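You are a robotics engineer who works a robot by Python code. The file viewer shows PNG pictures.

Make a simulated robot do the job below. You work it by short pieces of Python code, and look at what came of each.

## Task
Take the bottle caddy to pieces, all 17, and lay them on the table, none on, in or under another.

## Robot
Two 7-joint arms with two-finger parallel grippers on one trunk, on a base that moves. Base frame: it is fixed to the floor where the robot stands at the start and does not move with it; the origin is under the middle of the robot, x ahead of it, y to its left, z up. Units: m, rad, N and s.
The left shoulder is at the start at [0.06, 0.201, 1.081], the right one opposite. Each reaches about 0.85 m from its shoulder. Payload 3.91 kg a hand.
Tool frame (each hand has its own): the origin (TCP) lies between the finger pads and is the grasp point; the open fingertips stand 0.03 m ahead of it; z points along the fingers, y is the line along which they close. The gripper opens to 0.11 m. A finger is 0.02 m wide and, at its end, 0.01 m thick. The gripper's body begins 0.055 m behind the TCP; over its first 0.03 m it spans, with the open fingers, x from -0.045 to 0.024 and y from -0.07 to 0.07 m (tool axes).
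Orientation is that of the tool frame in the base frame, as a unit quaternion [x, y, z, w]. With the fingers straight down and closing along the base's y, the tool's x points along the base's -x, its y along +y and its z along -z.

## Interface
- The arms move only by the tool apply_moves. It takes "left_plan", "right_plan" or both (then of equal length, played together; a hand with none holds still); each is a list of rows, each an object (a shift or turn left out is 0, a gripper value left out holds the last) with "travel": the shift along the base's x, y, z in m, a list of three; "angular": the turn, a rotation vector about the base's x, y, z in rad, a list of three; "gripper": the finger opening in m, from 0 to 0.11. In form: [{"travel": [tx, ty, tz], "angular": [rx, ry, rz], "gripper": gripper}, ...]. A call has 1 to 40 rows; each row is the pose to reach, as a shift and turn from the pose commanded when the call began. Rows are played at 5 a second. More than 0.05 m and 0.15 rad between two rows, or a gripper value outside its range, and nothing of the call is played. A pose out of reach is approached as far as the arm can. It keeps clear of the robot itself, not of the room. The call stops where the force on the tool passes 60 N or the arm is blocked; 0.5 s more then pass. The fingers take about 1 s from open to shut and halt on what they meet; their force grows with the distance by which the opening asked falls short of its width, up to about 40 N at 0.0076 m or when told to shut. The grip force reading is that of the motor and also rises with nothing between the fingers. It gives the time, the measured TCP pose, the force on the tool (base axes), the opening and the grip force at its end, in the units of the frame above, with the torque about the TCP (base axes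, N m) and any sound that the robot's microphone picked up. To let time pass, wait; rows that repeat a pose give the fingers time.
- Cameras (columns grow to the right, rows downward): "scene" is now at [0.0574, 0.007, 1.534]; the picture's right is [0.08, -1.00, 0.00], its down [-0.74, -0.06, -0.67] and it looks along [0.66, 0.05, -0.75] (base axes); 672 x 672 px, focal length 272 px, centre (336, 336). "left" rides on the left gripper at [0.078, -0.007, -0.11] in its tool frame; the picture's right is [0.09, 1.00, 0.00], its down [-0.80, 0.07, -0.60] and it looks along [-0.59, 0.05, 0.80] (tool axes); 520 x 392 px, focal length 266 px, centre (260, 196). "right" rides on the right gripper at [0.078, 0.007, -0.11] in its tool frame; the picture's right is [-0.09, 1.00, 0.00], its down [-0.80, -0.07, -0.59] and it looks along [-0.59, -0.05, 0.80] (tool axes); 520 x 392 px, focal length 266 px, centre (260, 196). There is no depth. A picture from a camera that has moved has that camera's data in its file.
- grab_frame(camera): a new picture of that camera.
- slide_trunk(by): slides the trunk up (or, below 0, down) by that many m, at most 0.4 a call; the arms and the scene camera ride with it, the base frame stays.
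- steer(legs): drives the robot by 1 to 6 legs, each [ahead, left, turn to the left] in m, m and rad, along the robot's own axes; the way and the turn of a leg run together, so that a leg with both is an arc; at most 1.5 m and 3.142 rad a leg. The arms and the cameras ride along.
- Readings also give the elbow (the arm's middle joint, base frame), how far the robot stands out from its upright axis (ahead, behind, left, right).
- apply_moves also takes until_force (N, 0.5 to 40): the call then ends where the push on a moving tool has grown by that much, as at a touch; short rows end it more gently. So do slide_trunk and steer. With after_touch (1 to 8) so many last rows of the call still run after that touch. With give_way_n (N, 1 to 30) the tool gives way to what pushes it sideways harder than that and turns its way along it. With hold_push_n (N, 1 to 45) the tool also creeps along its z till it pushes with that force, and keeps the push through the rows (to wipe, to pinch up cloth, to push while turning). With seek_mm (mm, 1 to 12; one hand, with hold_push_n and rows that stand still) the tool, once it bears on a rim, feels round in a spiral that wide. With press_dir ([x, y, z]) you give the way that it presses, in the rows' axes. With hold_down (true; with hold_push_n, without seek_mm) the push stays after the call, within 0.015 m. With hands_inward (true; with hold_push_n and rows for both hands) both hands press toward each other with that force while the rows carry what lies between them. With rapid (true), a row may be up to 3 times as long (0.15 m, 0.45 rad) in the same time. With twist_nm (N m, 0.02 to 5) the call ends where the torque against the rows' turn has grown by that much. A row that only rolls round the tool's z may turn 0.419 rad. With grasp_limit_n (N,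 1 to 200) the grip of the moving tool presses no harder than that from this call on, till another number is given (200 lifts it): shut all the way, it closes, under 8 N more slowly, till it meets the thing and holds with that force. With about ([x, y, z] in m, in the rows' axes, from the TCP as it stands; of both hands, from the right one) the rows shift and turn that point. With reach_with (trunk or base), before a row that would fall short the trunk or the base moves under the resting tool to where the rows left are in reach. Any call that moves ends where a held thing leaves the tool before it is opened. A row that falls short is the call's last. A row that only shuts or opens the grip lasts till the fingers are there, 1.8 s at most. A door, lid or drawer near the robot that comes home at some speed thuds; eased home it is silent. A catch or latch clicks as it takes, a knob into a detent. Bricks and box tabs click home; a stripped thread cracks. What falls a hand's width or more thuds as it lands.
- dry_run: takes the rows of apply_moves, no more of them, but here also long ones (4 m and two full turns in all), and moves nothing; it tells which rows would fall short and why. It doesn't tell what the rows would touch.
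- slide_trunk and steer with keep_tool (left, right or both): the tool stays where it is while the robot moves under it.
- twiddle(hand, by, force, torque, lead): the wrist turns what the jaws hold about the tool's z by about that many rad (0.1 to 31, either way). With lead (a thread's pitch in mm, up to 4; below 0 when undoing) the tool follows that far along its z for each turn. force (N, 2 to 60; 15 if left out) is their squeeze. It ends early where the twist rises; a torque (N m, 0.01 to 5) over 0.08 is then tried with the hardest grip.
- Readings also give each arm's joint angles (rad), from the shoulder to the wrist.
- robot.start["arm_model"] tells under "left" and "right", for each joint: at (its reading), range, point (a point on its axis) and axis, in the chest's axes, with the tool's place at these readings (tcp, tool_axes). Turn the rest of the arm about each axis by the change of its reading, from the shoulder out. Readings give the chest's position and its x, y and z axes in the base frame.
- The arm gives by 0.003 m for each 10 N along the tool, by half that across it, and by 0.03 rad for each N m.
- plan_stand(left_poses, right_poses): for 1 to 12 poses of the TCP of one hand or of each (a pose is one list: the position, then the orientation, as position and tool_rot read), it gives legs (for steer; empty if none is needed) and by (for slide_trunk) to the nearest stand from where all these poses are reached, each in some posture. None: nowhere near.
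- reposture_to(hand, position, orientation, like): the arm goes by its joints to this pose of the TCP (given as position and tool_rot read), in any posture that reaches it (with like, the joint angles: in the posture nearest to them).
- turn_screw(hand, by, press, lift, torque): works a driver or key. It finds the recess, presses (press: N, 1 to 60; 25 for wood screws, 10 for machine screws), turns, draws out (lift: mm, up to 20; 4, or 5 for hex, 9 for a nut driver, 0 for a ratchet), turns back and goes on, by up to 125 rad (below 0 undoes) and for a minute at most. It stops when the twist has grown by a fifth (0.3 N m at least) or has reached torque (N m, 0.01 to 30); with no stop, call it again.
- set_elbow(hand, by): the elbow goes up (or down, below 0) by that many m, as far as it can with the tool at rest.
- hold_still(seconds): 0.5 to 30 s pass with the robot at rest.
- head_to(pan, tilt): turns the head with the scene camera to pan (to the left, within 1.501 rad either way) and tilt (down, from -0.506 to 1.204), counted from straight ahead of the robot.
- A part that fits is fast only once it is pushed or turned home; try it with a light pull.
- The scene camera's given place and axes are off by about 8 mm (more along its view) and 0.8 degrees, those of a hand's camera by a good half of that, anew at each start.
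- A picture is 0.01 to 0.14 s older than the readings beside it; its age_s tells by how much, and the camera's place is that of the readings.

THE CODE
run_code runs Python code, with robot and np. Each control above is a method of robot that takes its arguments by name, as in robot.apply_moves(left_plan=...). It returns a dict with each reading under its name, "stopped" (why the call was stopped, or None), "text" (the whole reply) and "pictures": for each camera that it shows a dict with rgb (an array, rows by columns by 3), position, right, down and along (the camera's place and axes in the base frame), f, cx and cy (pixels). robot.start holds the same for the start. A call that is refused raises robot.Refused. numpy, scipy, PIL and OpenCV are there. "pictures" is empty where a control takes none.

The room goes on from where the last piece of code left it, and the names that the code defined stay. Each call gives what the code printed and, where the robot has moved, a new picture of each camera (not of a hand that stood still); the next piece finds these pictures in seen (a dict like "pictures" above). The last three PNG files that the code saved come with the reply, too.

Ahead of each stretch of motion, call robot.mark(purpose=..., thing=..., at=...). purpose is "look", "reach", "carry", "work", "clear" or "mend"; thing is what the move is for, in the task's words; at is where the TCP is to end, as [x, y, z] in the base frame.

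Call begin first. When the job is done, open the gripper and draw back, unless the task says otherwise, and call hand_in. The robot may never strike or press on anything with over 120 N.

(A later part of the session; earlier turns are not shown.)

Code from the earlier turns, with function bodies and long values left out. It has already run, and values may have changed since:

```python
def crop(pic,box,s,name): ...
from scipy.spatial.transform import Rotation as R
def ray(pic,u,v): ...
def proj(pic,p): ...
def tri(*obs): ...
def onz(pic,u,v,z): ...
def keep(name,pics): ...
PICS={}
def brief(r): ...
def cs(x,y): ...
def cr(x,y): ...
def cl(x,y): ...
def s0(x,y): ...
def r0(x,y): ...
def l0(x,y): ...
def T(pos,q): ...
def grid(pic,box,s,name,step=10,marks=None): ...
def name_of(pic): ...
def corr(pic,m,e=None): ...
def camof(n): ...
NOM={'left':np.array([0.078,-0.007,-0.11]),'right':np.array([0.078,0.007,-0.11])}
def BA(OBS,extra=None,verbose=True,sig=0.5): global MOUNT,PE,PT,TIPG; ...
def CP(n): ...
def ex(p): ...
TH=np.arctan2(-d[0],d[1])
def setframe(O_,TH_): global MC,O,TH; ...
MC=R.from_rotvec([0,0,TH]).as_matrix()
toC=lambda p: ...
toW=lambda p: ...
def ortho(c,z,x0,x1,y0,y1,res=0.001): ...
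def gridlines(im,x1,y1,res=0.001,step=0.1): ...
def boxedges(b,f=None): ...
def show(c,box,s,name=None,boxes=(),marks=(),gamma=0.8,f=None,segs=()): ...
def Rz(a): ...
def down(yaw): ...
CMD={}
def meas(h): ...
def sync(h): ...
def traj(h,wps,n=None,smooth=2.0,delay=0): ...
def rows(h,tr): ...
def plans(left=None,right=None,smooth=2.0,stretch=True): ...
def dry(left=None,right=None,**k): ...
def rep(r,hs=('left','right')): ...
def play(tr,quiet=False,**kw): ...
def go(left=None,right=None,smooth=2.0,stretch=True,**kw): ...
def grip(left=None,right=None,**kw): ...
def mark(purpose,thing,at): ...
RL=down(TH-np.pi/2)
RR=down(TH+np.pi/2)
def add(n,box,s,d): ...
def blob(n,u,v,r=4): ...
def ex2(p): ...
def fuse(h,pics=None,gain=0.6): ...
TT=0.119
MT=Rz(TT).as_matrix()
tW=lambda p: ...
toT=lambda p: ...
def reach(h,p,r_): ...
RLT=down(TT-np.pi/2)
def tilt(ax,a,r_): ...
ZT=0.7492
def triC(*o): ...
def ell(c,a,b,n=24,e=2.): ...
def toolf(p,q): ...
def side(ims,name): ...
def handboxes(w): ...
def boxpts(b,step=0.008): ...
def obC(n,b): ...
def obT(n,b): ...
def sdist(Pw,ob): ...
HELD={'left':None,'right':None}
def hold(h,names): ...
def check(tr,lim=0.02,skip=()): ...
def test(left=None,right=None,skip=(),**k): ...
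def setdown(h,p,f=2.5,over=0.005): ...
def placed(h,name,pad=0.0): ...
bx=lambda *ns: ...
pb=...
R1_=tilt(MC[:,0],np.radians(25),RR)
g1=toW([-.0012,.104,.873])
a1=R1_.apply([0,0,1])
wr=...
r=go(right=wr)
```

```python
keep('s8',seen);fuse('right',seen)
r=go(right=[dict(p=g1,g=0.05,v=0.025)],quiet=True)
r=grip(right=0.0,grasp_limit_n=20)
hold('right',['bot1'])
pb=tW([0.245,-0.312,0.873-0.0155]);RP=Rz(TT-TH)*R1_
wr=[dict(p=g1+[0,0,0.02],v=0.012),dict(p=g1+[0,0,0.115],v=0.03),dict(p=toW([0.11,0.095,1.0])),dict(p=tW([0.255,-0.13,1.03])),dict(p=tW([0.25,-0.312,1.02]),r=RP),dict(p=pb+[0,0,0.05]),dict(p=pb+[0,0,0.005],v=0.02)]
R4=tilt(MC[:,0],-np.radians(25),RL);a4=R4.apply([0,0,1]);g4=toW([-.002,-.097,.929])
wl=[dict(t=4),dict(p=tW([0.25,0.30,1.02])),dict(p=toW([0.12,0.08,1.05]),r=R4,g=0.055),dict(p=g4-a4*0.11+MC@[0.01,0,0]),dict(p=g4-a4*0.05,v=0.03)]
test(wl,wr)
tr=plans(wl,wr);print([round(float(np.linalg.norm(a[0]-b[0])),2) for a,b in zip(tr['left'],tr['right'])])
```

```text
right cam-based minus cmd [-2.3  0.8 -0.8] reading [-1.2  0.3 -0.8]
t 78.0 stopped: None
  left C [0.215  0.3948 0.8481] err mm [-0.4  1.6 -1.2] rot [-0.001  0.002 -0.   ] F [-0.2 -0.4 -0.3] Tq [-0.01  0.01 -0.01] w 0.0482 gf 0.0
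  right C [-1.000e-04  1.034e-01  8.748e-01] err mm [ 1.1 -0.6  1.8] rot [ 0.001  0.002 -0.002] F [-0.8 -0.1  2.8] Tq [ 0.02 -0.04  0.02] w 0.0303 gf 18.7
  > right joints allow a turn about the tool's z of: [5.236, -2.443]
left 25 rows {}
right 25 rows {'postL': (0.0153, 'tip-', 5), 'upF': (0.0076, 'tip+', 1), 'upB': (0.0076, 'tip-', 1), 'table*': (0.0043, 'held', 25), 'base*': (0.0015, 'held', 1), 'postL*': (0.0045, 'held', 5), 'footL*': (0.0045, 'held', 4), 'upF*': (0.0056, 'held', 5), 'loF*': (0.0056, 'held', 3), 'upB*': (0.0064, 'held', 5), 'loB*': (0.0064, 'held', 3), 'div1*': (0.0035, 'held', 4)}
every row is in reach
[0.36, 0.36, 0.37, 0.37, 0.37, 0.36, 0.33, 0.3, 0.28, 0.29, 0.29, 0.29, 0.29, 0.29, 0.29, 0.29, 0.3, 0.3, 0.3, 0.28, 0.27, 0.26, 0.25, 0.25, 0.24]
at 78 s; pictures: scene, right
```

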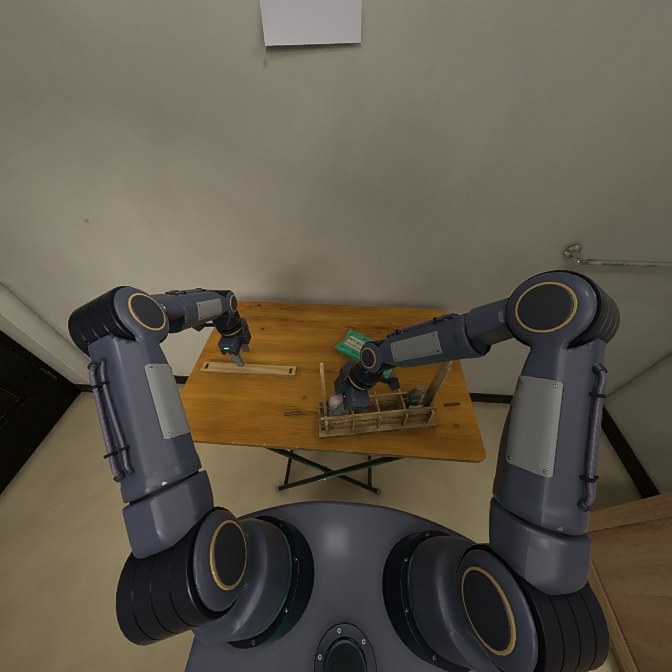

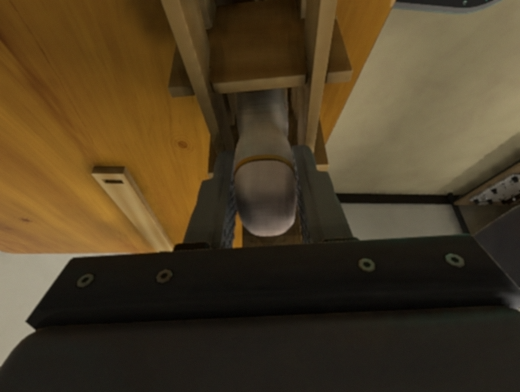

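```python
mark('carry','pink bottle',pb)
r=go(right=wr[:2])
```

```text
t 79.9 stopped: None
  left C [0.2151 0.3946 0.8481] err mm [-0.4  1.5 -1.2] rot [-0.001  0.002 -0.   ] F [0.6 0.6 1.6] Tq [ 0.01 -0.01  0.  ] w 0.0482 gf 0.0
  right C [1.000e-04 1.039e-01 9.886e-01] err mm [ 1.3 -0.1  0.6] rot [ 0.001  0.002 -0.002] F [0.5 0.2 0.1] Tq [0.02 0.03 0.03] w 0.0303 gf 18.5
  > right joints allow a turn about the tool's z of: [5.061, -2.618]
at 80 s; pictures: scene, right
```

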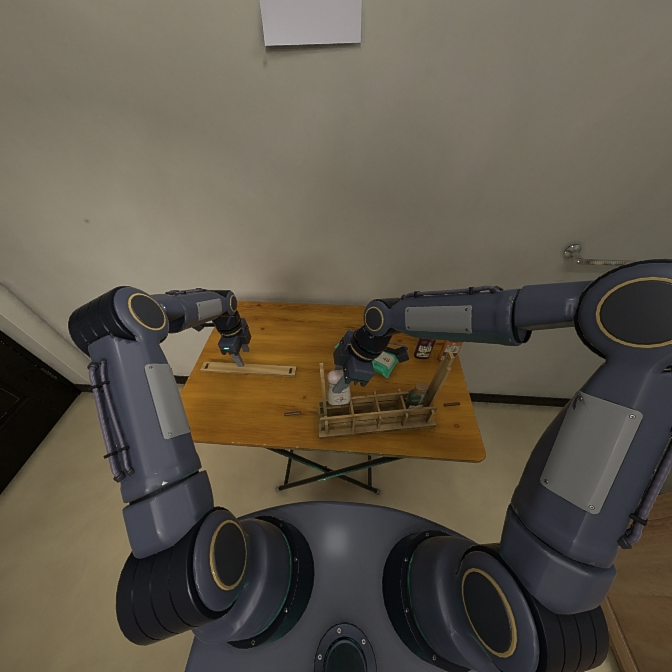

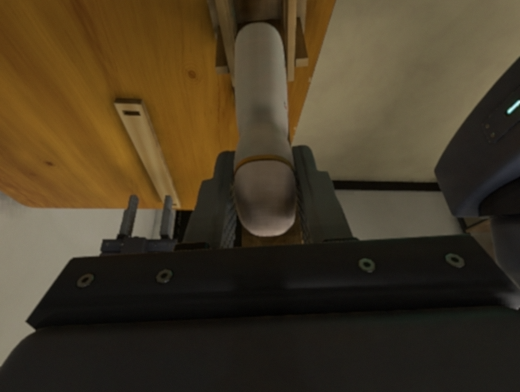

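```python
wr=wr[2:];wl[0]=dict(t=1)
tr=plans(wl,wr);check(tr);print([round(float(np.linalg.norm(a[0]-b[0])),2) for a,b in zip(tr['left'],tr['right'])])
r=play(tr,quiet=True)
if not r['stopped']: r=setdown('right',pb)
print(toC(r['left_elbow']),toC(r['right_elbow']))
```

```text
left 21 rows {}
right 21 rows {'postL': (0.0156, 'tip+', 1), 'postL*': (0.0049, 'held', 1), 'table*': (0.0043, 'held', 21)}
[0.38, 0.37, 0.34, 0.31, 0.31, 0.32, 0.33, 0.33, 0.33, 0.32, 0.32, 0.32, 0.32, 0.32, 0.31, 0.29, 0.28, 0.27, 0.26, 0.25, 0.24]
t 86.8 stopped: stopped in row 6 (right hand): the force on the tool changed by as much as was asked; the commanded pose now lies on the row's line, as far along as the tool got
  left C [-0.003  -0.0743  0.9747] err mm [-1.   1.5  0.4] rot [ 0.004 -0.002 -0.002] F [ 0.4  0.9 -1.1] Tq [-0.01  0.    0.  ] w 0.0552 gf 0.0
  right C [ 0.0961 -0.27    0.8561] err mm [0. 0. 0.] rot [0. 0. 0.] F [0.6 0.5 0.2] Tq [-0.02  0.01  0.  ] w 0.0303 gf 18.4
  > right joints allow a turn about the tool's z of: [5.411, -1.396]
  > stopped in row 6 (right hand): the force on the tool changed by as much as was asked; the commanded pose now lies on the row's line, as far along as the tool got
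[-0.10676926  0.25121888  1.3327    ] [-0.18145955 -0.30245956  1.2057    ]
at 87 s; pictures: scene, right, left
```

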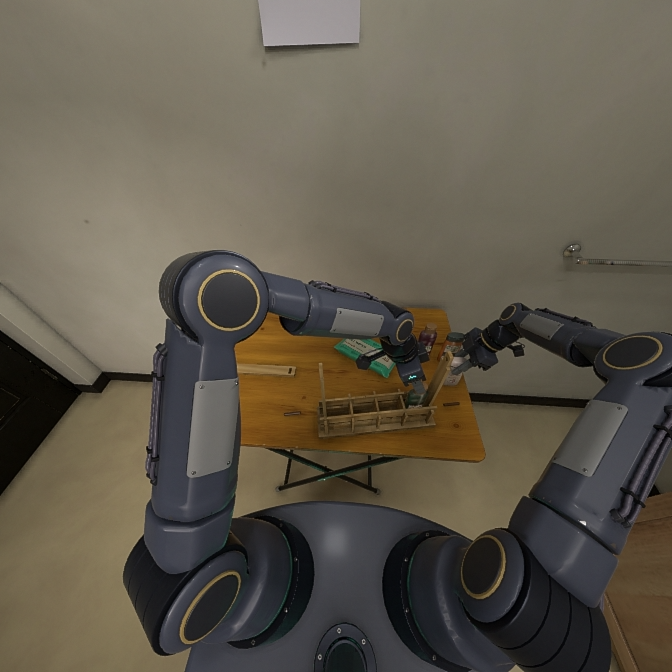

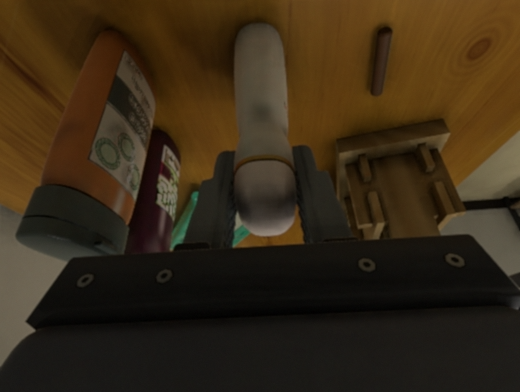

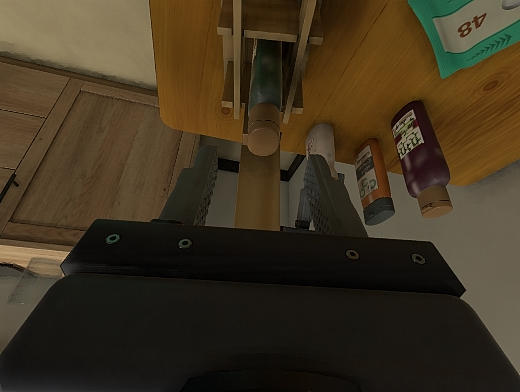

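```python
keep('s9',seen);fuse('left',seen)
show(CP('s9_right'),(325,110,475,245),8,'a.png',gamma=0.55)
sg4=ell([-.001,-.107,.916],.014,.014)
side([show(CP('s9_left'),(205,0,335,170),5.5,None,segs=sg4,boxes=bx('upF','upB','div3'),gamma=0.55),show(CP('s9_left'),(205,0,335,170),5.5,None,gamma=0.55)],'b.png')
```

```text
left cam-based minus cmd [-0.5  1.  -0.3] reading [-1.   1.5  0.4]
at 87 s; pictures: a.png, b.png
```

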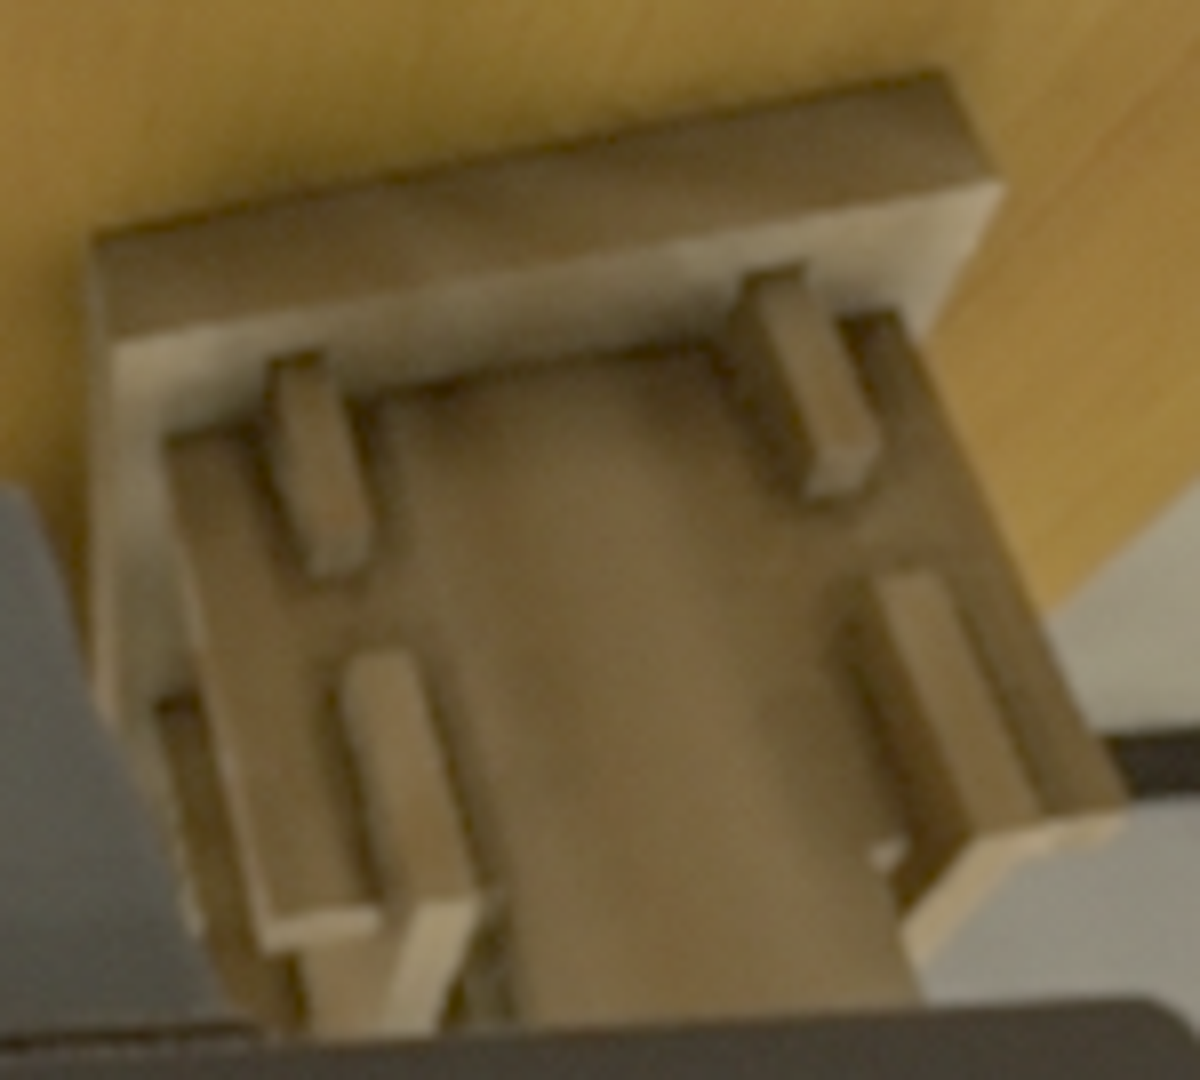

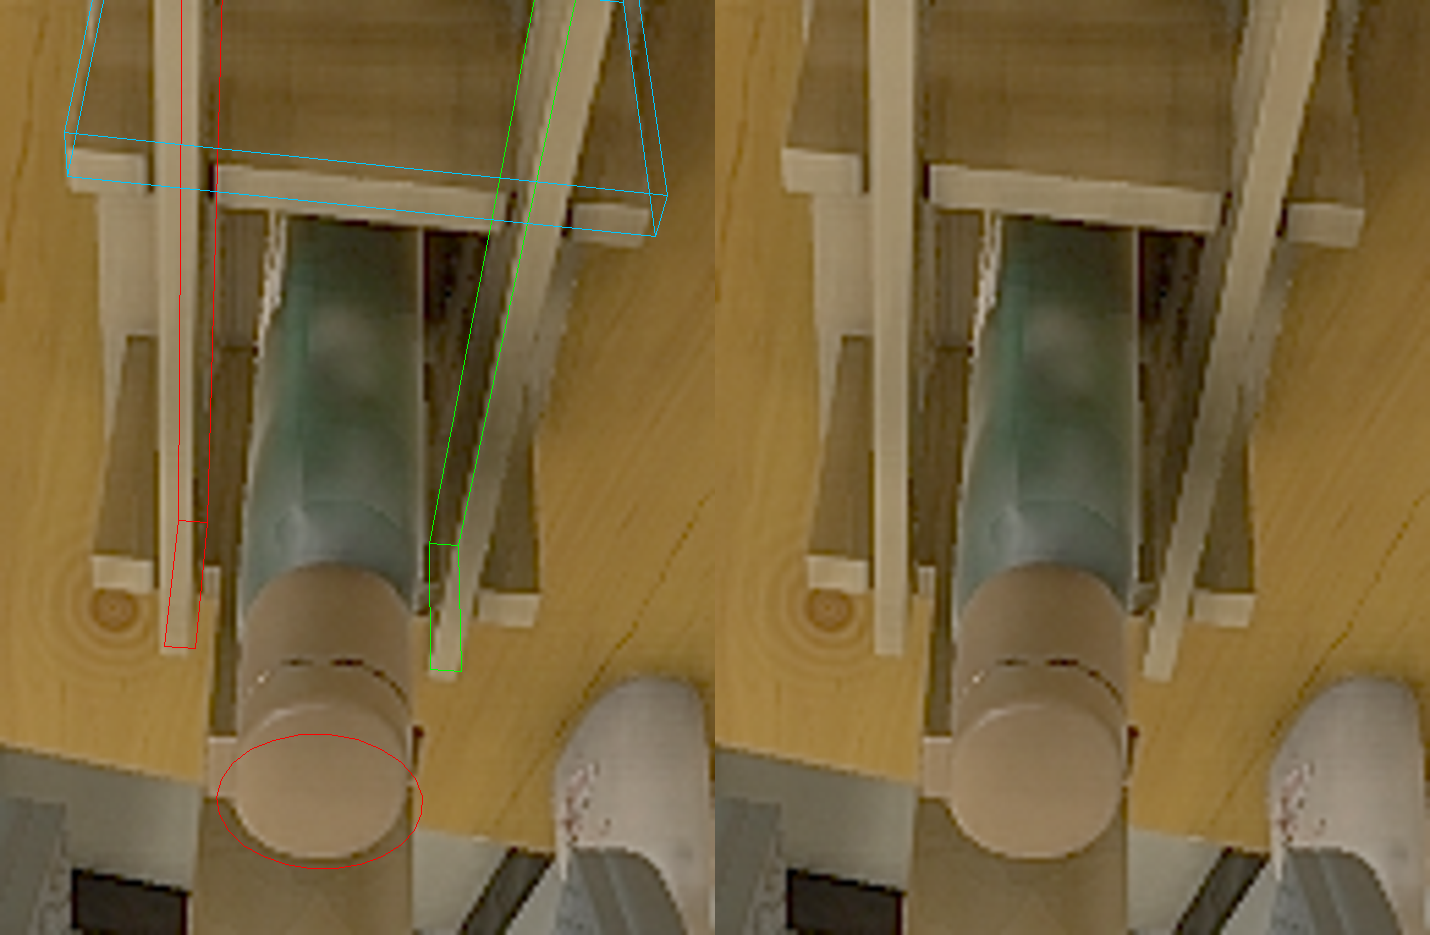

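```python
print(triC(('s6_right',120+305/5,215/5),('s9_left',205+322/5.5,780/5.5),cs(855,323),cr(208,522)))
c=CP('s9_right')
def ony(c,u,v,y):
    o,d=ray(c,u,v);o=toC(o);d=d@MC;return (o+d*(y-o[1])/d[1]).round(4)
f=lambda x,y,Y:ony(c,325+x/8,110+y/8,Y)
print('base top',f(112,348,-.168),f(1005,183,-.168),'bottom',f(92,238,-.168),f(945,70,-.168))
print('low back bottom',f(298,355,-.16),'top',f(340,545,-.16),'low front',f(775,270,-.16),f(848,460,-.16))
print('up back bottom',f(380,652,-.16),'top',f(447,903,-.16),'up front',f(905,572,-.16),f(1005,830,-.16))
print('ears',f(165,437,-.149),f(265,920,-.149),f(893,313,-.149),f(1128,808,-.149))
```

```text
(array([-8.000e-04, -1.075e-01,  9.107e-01]), [[1.4, -0.8], [0.1, -0.4], [-0.1, -0.0], [-0.3, 0.7]])
base top [ 0.0469 -0.168   0.7686] [-0.0458 -0.168   0.7689] bottom [ 0.0463 -0.168   0.7523] [-0.0455 -0.168   0.7524]
low back bottom [ 0.0258 -0.16    0.7688] top [ 0.0269 -0.16    0.7948] low front [-0.0252 -0.16    0.7691] [-0.0245 -0.16    0.7947]
up back bottom [ 0.0259 -0.16    0.8087] top [ 0.0261 -0.16    0.838 ] up front [-0.0254 -0.16    0.8088] [-0.0246 -0.16    0.8379]
ears [ 0.0409 -0.149   0.7696] [ 0.0423 -0.149   0.8332] [-0.0398 -0.149   0.7704] [-0.0407 -0.149   0.8333]
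at 87 s; pictures: none, as the robot has not moved
```

```python
placed('right','bot1')
obC('bot4',[(-.017,.016),(-.1075-.027,-.1075+.027),(.7655,.911)])
mark('clear','pink bottle',CMD['right'][0]-RP.apply([0,0,0.1]))
r=grip(right=0.05,quiet=True)
g4=toW([-.002,-.0975,.9245])
mark('reach','green bottle',g4)
r=go([dict(p=g4,g=0.046,v=0.02)],[dict(p=CMD['right'][0]-RP.apply([0,0,0.05]),v=0.025),dict(p=CMD['right'][0]-RP.apply([0,0,0.11]))],quiet=True)
r=grip(left=0.0,grasp_limit_n=20)
hold('left',['bot4'])
pb=tW([0.243,-0.205,0.9245-0.0163]);RP4=Rz(np.radians(10))*R4
wl=[dict(p=g4+[0,0,0.02],v=0.012),dict(p=g4+[0,0,0.10],v=0.03),dict(p=toW([0.07,-0.0975,1.03])),dict(p=pb+[0,0,0.07],r=RP4),dict(p=pb+[0,0,0.035],v=0.03),dict(p=pb+[0,0,0.005],v=0.02)]
test(wl)
```

```text
t 91.1 stopped: None
  left C [-0.0016 -0.0975  0.9237] err mm [ 0.4  0.  -0.8] rot [ 0.005 -0.004 -0.005] F [ 0.4 -0.   2.5] Tq [-0.03 -0.03 -0.02] w 0.0278 gf 19.3
  right C [ 0.0886 -0.3144  0.9545] err mm [ 0.8  1.4 -1.3] rot [-0.  0.  0.] F [ 0.  -0.3 -0.2] Tq [ 0.01  0.01 -0.04] w 0.0502 gf 0.0
  > left joints allow a turn about the tool's z of: [2.967, -4.538]
left 14 rows {'table*': (0.005, 'held', 14), 'base*': (0.0029, 'held', 1), 'postR*': (0.0056, 'held', 7), 'footR*': (0.0065, 'held', 4), 'upF*': (0.006, 'held', 4), 'loF*': (0.006, 'held', 3), 'upB*': (0.0061, 'held', 5), 'loB*': (0.007, 'held', 3), 'div3*': (0.0055, 'held', 4), 'postR': (0.0118, 'body', 10), 'packet*': (0.0177, 'held', 12)}
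every row is in reach
at 91 s; pictures: scene, right, left
```

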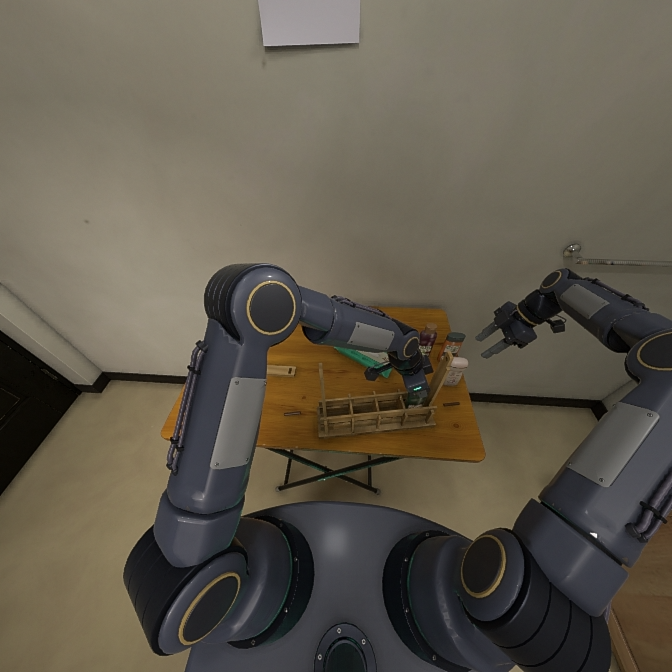

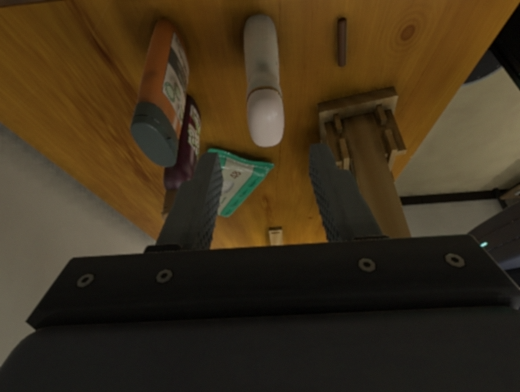

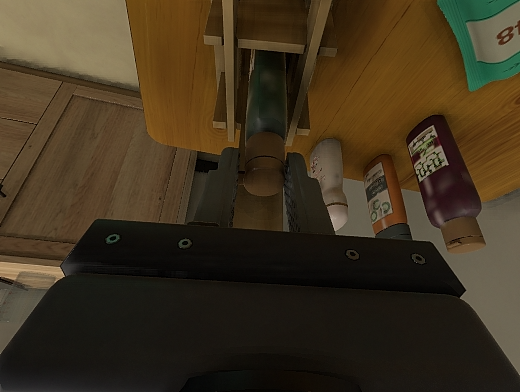

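```python
pb=tW([0.253,-0.203,0.9245-0.0163])
wl=[dict(p=g4+[0,0,0.02],v=0.012),dict(p=g4+[0,0,0.10],v=0.03),dict(p=toW([0.08,-0.0975,1.03])),dict(p=pb+[0,0,0.07],r=RP4),dict(p=pb+[0,0,0.035],v=0.03),dict(p=pb+[0,0,0.005],v=0.02)]
mark('carry','green bottle',pb)
r=go(wl,quiet=True)
if not r['stopped']: r=setdown('left',pb)
```

```text
t 96.0 stopped: stopped in row 6 (left hand): the force on the tool changed by as much as was asked; the commanded pose now lies on the row's line, as far along as the tool got
  left C [ 0.1231 -0.162   0.9063] err mm [0. 0. 0.] rot [0. 0. 0.] F [ 0.9 -0.8  0.7] Tq [-0.04 -0.03 -0.01] w 0.0278 gf 19.2
  right C [ 0.0888 -0.3144  0.9543] err mm [ 1.   1.3 -1.5] rot [-0.  0.  0.] F [ 0.4 -0.2  0.8] Tq [-0.02 -0.    0.  ] w 0.0502 gf 0.1
  > left joints allow a turn about the tool's z of: [2.618, -4.014]
  > stopped in row 6 (left hand): the force on the tool changed by as much as was asked; the commanded pose now lies on the row's line, as far along as the tool got
at 96 s; pictures: scene, left
```

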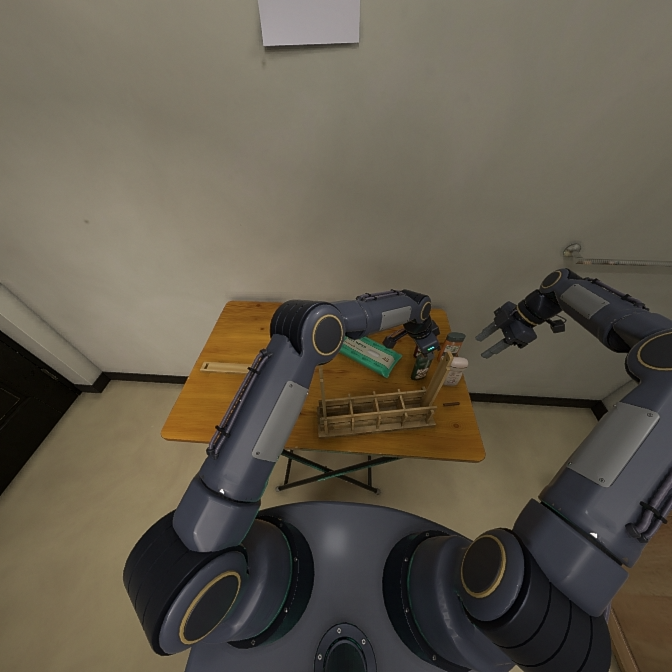

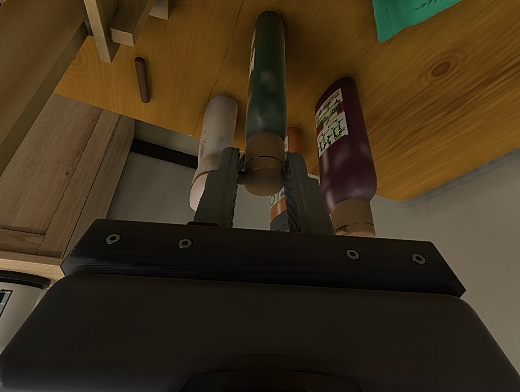

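```python
placed('left','bot4')
for s,n in((-1,'F'),(1,'B')):
    xx=tuple(sorted((s*.023,s*.029)))
    obC('up'+n,[xx,(-.16,.16),(.8055,.835)]);obC('lo'+n,[xx,(-.16,.16),(.7655,.7915)])
for i,y in enumerate((.072,0,-.072)): obC('div%d'%(i+1),[(-.041,.041),(y-.003,y+.003),(.7655,.830)])
obC('base',[(-.0465,.0465),(-.168,.168),(ZT,.7655)])
mark('clear','green bottle',CMD['left'][0]-RP4.apply([0,0,0.05]))
r=grip(left=0.048,quiet=True)
gB=toW([.0255,-.018,.8545])
wl=[dict(p=CMD['left'][0]-RP4.apply([0,0,0.05]),v=0.025),dict(p=toW([.10,-.06,.965]),g=0.035),dict(p=gB+[0,0,0.075],r=RL,g=0.024),dict(p=gB+[0,0,0.035],v=0.025)]
tr=plans(wl);check(tr)
```

```text
left 12 rows {'bot4': (-0.0076, 'tip+', 1)}
at 97 s; pictures: scene, left
```

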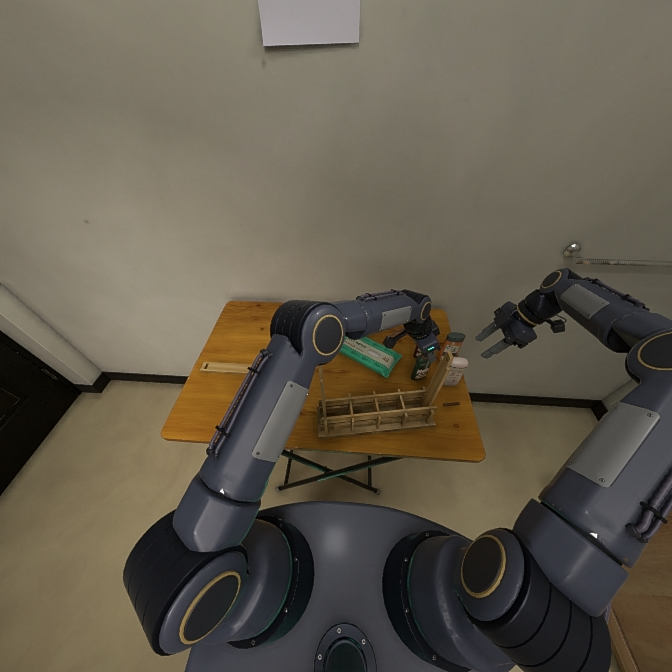

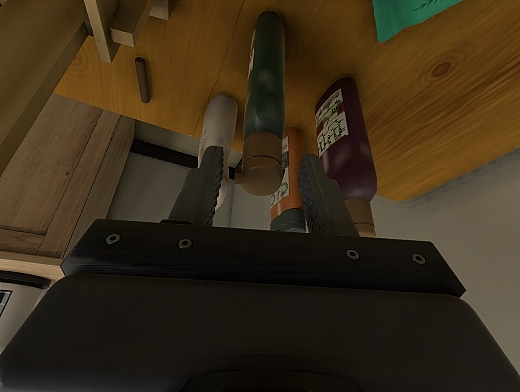

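```python
mark('reach','upper back rail',gB)
r=play(tr)
```

```text
t 99.6 stopped: None
  left C [ 0.0245 -0.0192  0.8882] err mm [-1.  -1.2 -1.3] rot [-0.003  0.    -0.003] F [-0.9 -0.1 -0.5] Tq [ 0.03 -0.02  0.03] w 0.0249 gf 0.0
  right C [ 0.0887 -0.3144  0.9544] err mm [ 0.9  1.3 -1.4] rot [-0.  0.  0.] F [ 1.  -0.6 -0.7] Tq [-0.03 -0.01  0.02] w 0.0502 gf 0.0
  > left joints allow a turn about the tool's z of: [2.793, -4.363]
at 100 s; pictures: scene, left
```

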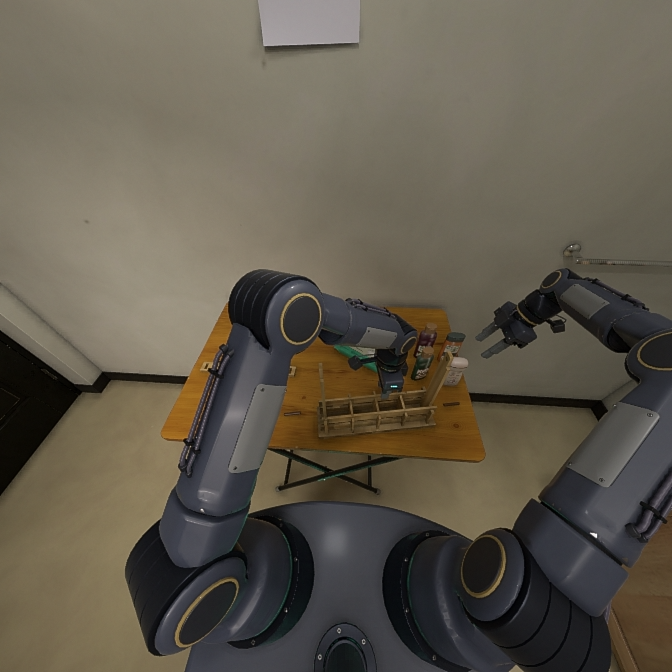

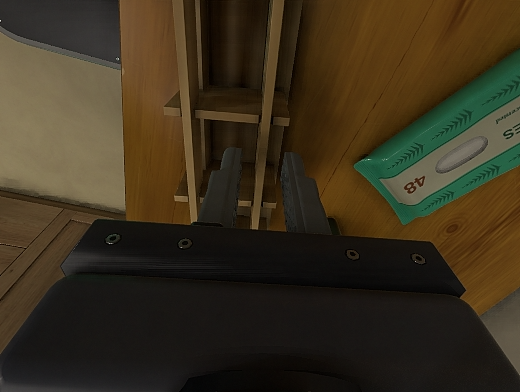

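```python
keep('s10',seen);fuse('left',seen)
def topface(b): return [b[0],b[1],(b[2][1],b[2][1])]
side([show(CP('s10_left'),(130,0,300,235),4,None,boxes=[topface(b) for b in bx('upF','upB','div1','div2','div3')],gamma=0.55),show(CP('s10_left'),(130,0,300,235),4,None,gamma=0.55)],'b.png')
```

```text
left cam-based minus cmd [-2.3 -1.7 -0.3] reading [-1.  -1.2 -1.3]
at 100 s; pictures: b.png
```

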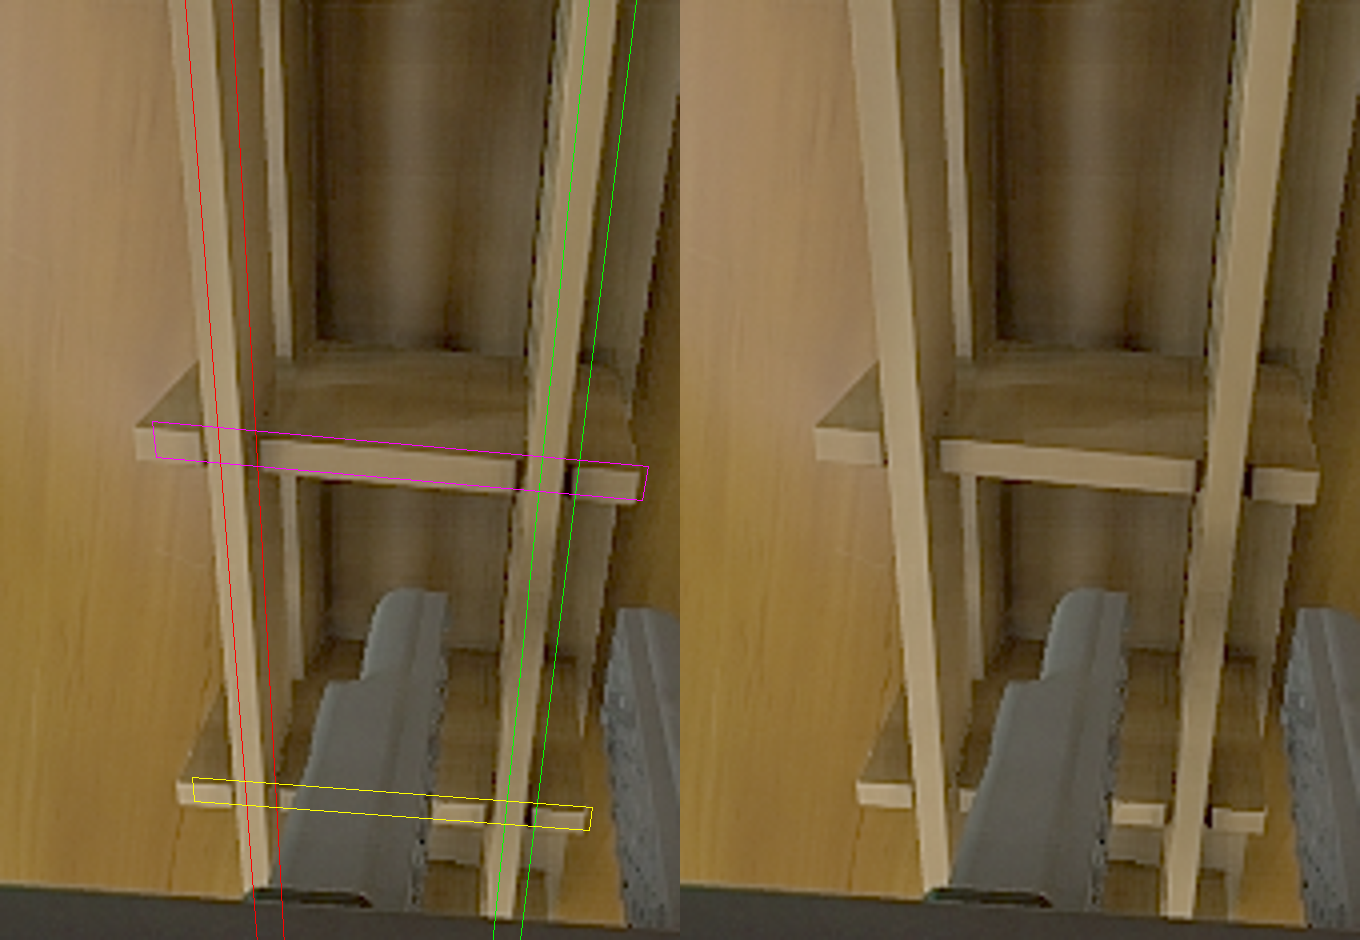

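```python
def CR(n):
    h=camof(n);q=dict(PICS[n]);q['position']=CMD[h][0]+meas(h)[1].apply(NOM[h]);return corr(q,MOUNT[h])
c=CR('s10_left')
for x,y in[(589,50),(552,380),(520,700),(502,890),(196,50),(218,380),(240,700)]:
    print(toC(onz(c,130+x/4,y/4,0.835)).round(4))
for x,y in[(137,443),(641,486),(178,793),(585,821)]:
    print('ear',toC(onz(c,130+x/4,y/4,0.830)).round(4))
print(toC(CMD['left'][0]))
```

```text
[0.0249 0.0599 0.835 ]
[0.0245 0.0177 0.835 ]
[ 0.0247 -0.0405  0.835 ]
[ 0.0251 -0.088   0.835 ]
[-0.0267  0.0553  0.835 ]
[-0.0271  0.013   0.835 ]
[-0.0274 -0.0453  0.835 ]
ear [-0.0425  0.      0.83  ]
ear [4.16e-02 4.00e-04 8.30e-01]
ear [-0.0428 -0.0722  0.83  ]
ear [ 0.0411 -0.0717  0.83  ]
[ 0.02450424 -0.01885227  0.8890247 ]
at 100 s; pictures: none, as the robot has not moved
```

```python
gB=toW([.0247,-.019,.8545])
obC('upB',[(.0217,.0277),(-.16,.16),(.8055,.835)]);obC('upF',[(-.030,-.024),(-.16,.16),(.8055,.835)])
r=go([dict(p=gB,g=0.016,v=0.018)],quiet=True)
r=grip(left=0.0,grasp_limit_n=200)
if 0.003<r['left_grip_width']<0.008:
    hold('left',['upB'])
    mark('work','upper back rail: lift it out of its slots',gB+[0,0,0.036])
    r=go([dict(p=gB+[0,0,0.036],v=0.005)],until_force=5,smooth=1.0)
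```

```text
t 101.7 stopped: None
  left C [ 0.0258 -0.0199  0.8559] err mm [ 1.1 -0.9  1.4] rot [ 0.004 -0.002 -0.005] F [ 0.3  0.6 -1. ] Tq [-0.05  0.01 -0.01] w 0.005 gf 40.1
  right C [ 0.0888 -0.3144  0.9544] err mm [ 1.   1.3 -1.4] rot [-0.  0.  0.] F [ 0.2  0.4 -0.2] Tq [ 0.03 -0.01 -0.03] w 0.0502 gf 0.1
  > left joints allow a turn about the tool's z of: [2.793, -4.363]
t 103.9 stopped: None
  left C [ 0.024 -0.019  0.892] err mm [-0.7 -0.   1.5] rot [ 0.003 -0.    -0.005] F [-0.1  0.8 -0.3] Tq [-0.02 -0.    0.01] w 0.005 gf 40.2
  right C [ 0.0887 -0.3144  0.9544] err mm [ 0.9  1.3 -1.4] rot [-0.  0.  0.] F [-0.1  1.   0.1] Tq [-0.    0.02  0.  ] w 0.0502 gf 0.1
  > left joints allow a turn about the tool's z of: [2.793, -4.363]
at 104 s; pictures: scene, left
```

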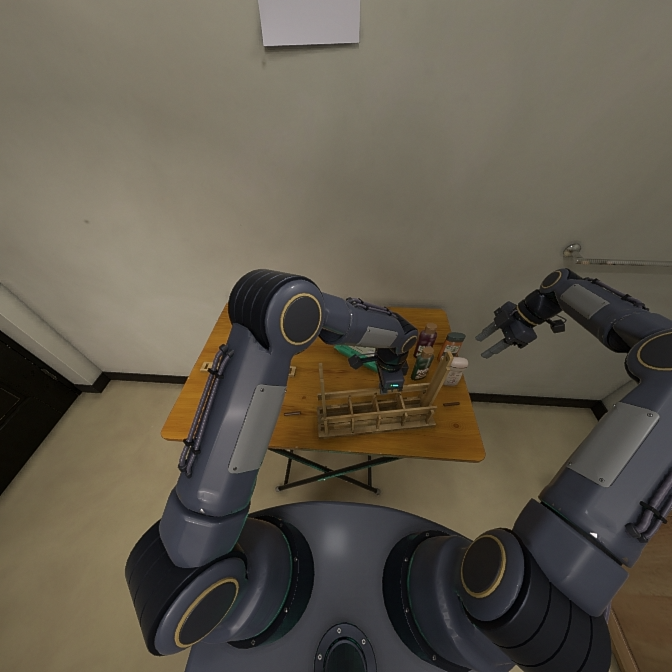

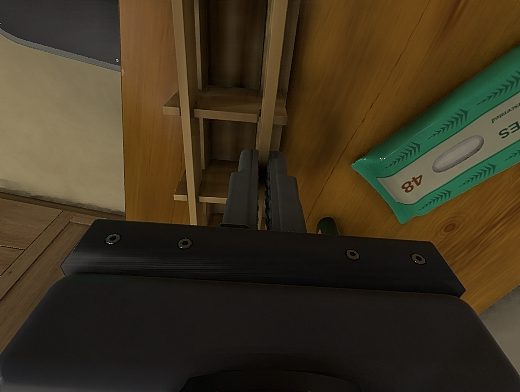

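```python
EZ=np.array([0,0,1.])
def laypose(C,n,Rb,th,s,t=0.0057,side=np.zeros(3)):
    u=n*np.sin(th)+EZ*np.cos(th);m=n*np.cos(th)-EZ*np.sin(th)
    return np.array(C)-m*t/2+u*(s+0.03)+side, R.from_rotvec(np.cross(EZ,n)*th)*Rb,u,m
nR=-MT[:,0]
pL,RLay,uL,mL=laypose(tW([0.515,0.36-0.019,ZT]),nR,RLT,np.radians(42),0.0195)
wl=[dict(p=toW([.045,-.019,.97]),v=0.03),dict(p=toW([.14,.04,1.0])),dict(p=pL+[0,0,0.12]+nR*0.05-MT[:,1]*0.02,r=RLay),dict(p=pL+[0,0,0.045]),dict(p=pL+[0,0,0.006],v=0.02)]
test(wl)
```

```text
left 22 rows {'postL*': (0.0017, 'held', 1), 'footL*': (0.0143, 'held', 1), 'postR*': (0.0017, 'held', 1), 'footR*': (0.0143, 'held', 1), 'div1*': (0.0153, 'held', 1), 'div2*': (0.0153, 'held', 1), 'div3*': (0.0153, 'held', 1), 'table*': (0.0063, 'held', 22), 'table': (0.014, 'tip-', 22)}
every row is in reach
at 104 s; pictures: scene
```

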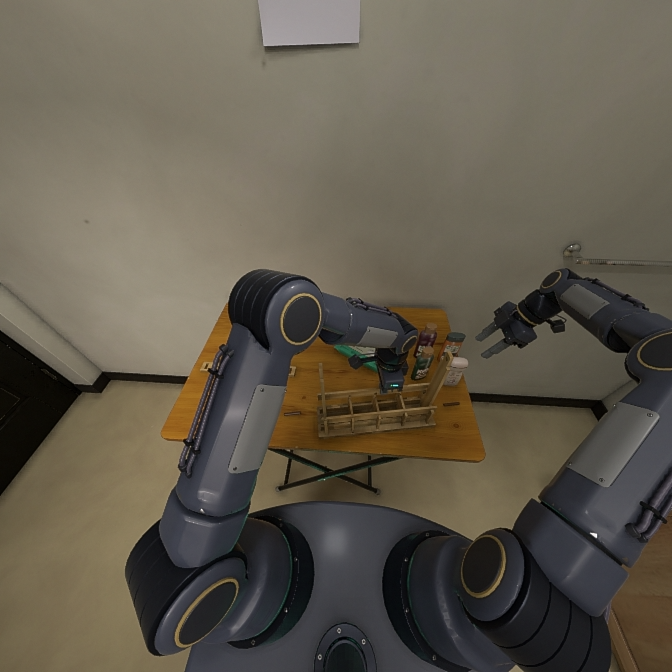

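```python
pL,RLay,uL,mL=laypose(tW([0.495,0.355-0.019,ZT]),nR,RLT,np.radians(42),0.0195)
wl=[dict(p=toW([.045,-.019,.97]),v=0.03),dict(p=toW([.14,.04,1.0])),dict(p=pL+[0,0,0.12]+nR*0.05-MT[:,1]*0.02,r=RLay),dict(p=pL+[0,0,0.045]),dict(p=pL+[0,0,0.005],v=0.02)]
mark('carry','upper back rail',pL)
r=go(wl,quiet=True)
if not r['stopped']: r=setdown('left',pL,f=2.0,over=0.004)
print((CMD['left'][0]-pL)@MT, r['left_joint angles'],r['chest position'])
```

```text
t 111.6 stopped: stopped in row 5 (left hand): the force on the tool changed by as much as was asked; the commanded pose now lies on the row's line, as far along as the tool got
  left C [0.4284 0.329  0.7856] err mm [0. 0. 0.] rot [0. 0. 0.] F [ 0.  -0.5  1.5] Tq [-0.05 -0.08  0.05] w 0.005 gf 40.3
  right C [ 0.0881 -0.3142  0.9552] err mm [ 0.3  1.5 -0.6] rot [-0.  0.  0.] F [ 0.2 -0.6 -1. ] Tq [ 0.03 -0.02 -0.02] w 0.0502 gf 0.1
  > left joints allow a turn about the tool's z of: [1.396, -5.236]
  > stopped in row 5 (left hand): the force on the tool changed by as much as was asked; the commanded pose now lies on the row's line, as far along as the tool got
[ 0.00135248 -0.00027154 -0.00229269] [0.346, 1.466, 0.269, 0.527, -0.595, 0.393, -1.681] [0.2288, 0.0546, 1.0795]
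at 112 s; pictures: scene, left
```

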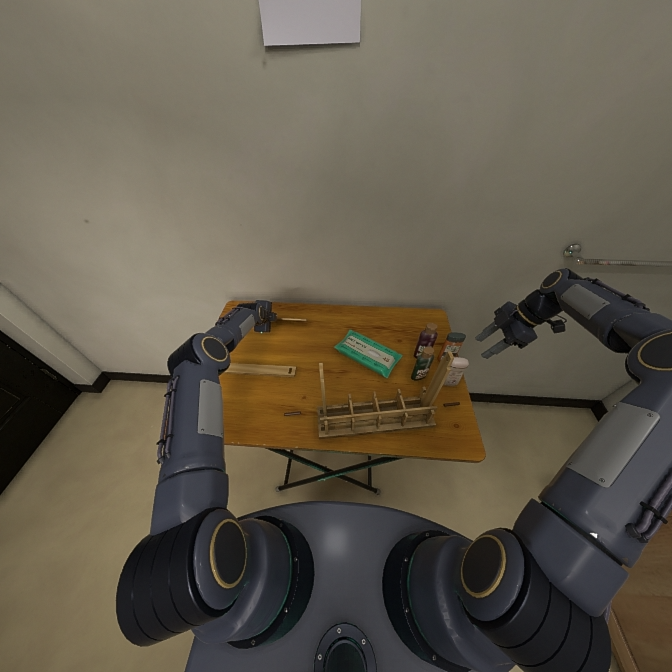

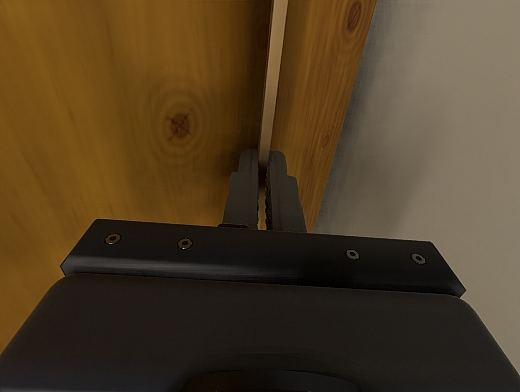

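```python
def slideout(h,n,u,d=0.022):
    p=CMD[h][0]
    return [dict(p=p+n*d+EZ*0.001,v=0.007),dict(p=p+n*d+u*0.045,v=0.025)]
mark('clear','upper back rail',CMD['left'][0]+nR*0.022+uL*0.045)
r=grip(left=0.013,quiet=True);HELD['left']=None
r=go(slideout('left',nR,uL),smooth=1.0)
```

```text
t 114.1 stopped: None
  left C [0.3777 0.3383 0.8186] err mm [ 0.5 -0.1 -0.4] rot [0.002 0.001 0.001] F [-0.   0.2  0.5] Tq [ 0.02 -0.01  0.03] w 0.0128 gf 0.0
  right C [ 0.0884 -0.3142  0.9552] err mm [ 0.6  1.6 -0.6] rot [-0.  0.  0.] F [-0.7  0.8  0.8] Tq [-0.03 -0.01  0.03] w 0.0502 gf 0.1
  > left joints allow a turn about the tool's z of: [1.92, -5.76]
at 114 s; pictures: scene, left
```

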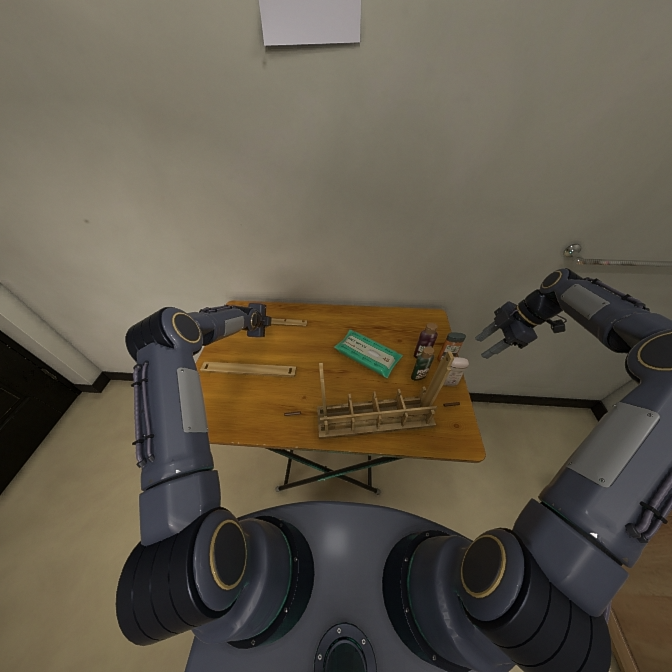

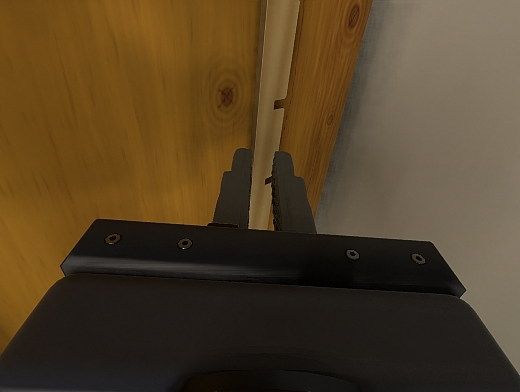

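```python
keep('s11',seen);fuse('left',seen)
c=CP('s11_left')
for u,v in[(267,0),(301,0),(254,130),(283,130)]: print(toT(onz(c,u,v,ZT+0.006)).round(3))
obT('rail1',[(.466,.497),(.195,.515),(ZT,ZT+.006)])
gF=toW([-.027,-.019,.8545])
wl=[dict(p=tW([0.37,0.27,0.95])),dict(p=toW([.14,.02,0.99]),r=RL,g=0.024),dict(p=toW([.03,-.019,0.96])),dict(p=gF+[0,0,0.075]),dict(p=gF+[0,0,0.035],v=0.025)]
tr=plans(wl);check(tr)
mark('reach','upper front rail',gF)
r=play(tr)
```

```text
left cam-based minus cmd [-0.5 -0.2 -0.1] reading [ 0.5 -0.1 -0.4]
[0.464 0.419 0.755]
[0.495 0.421 0.755]
[0.462 0.338 0.755]
[0.496 0.331 0.755]
left 21 rows {}
t 119.2 stopped: None
  left C [-0.0276 -0.0193  0.889 ] err mm [-0.6 -0.3 -0.5] rot [ 0.004  0.001 -0.001] F [-0.3  0.3  0.3] Tq [0.03 0.02 0.02] w 0.0237 gf 0.1
  right C [ 0.088  -0.3155  0.9553] err mm [ 0.2  0.2 -0.5] rot [-0.  0.  0.] F [ 0.  -0.3 -0.5] Tq [ 0.02 -0.03  0.  ] w 0.0502 gf 0.0
  > left joints allow a turn about the tool's z of: [2.967, -4.363]
at 119 s; pictures: scene, left
```

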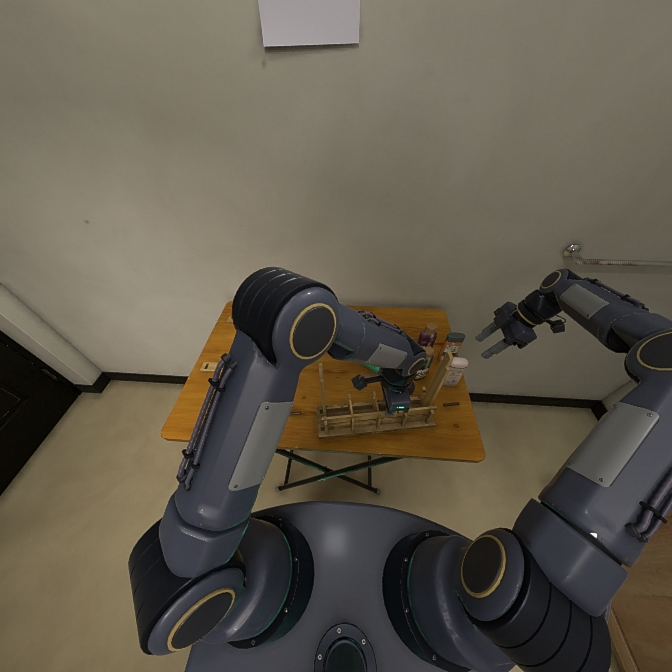

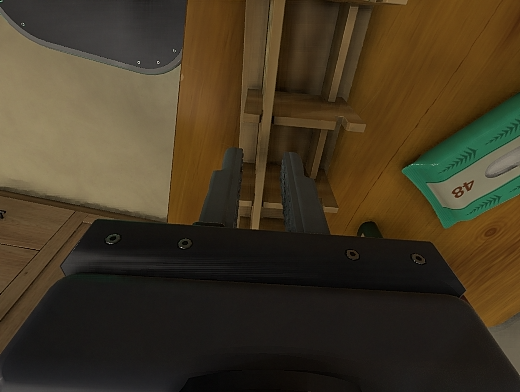

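```python
keep('s12',seen);fuse('left',seen)
c=CR('s12_left')
side([show(c,(220,0,380,235),4,None,boxes=[topface(b) for b in bx('upF','loB','div1','div2','div3')],gamma=0.55),show(c,(220,0,380,235),4,None,gamma=0.55)],'b.png')
```

```text
left cam-based minus cmd [-1.9  0.2  0.4] reading [-0.6 -0.3 -0.5]
at 119 s; pictures: b.png
```

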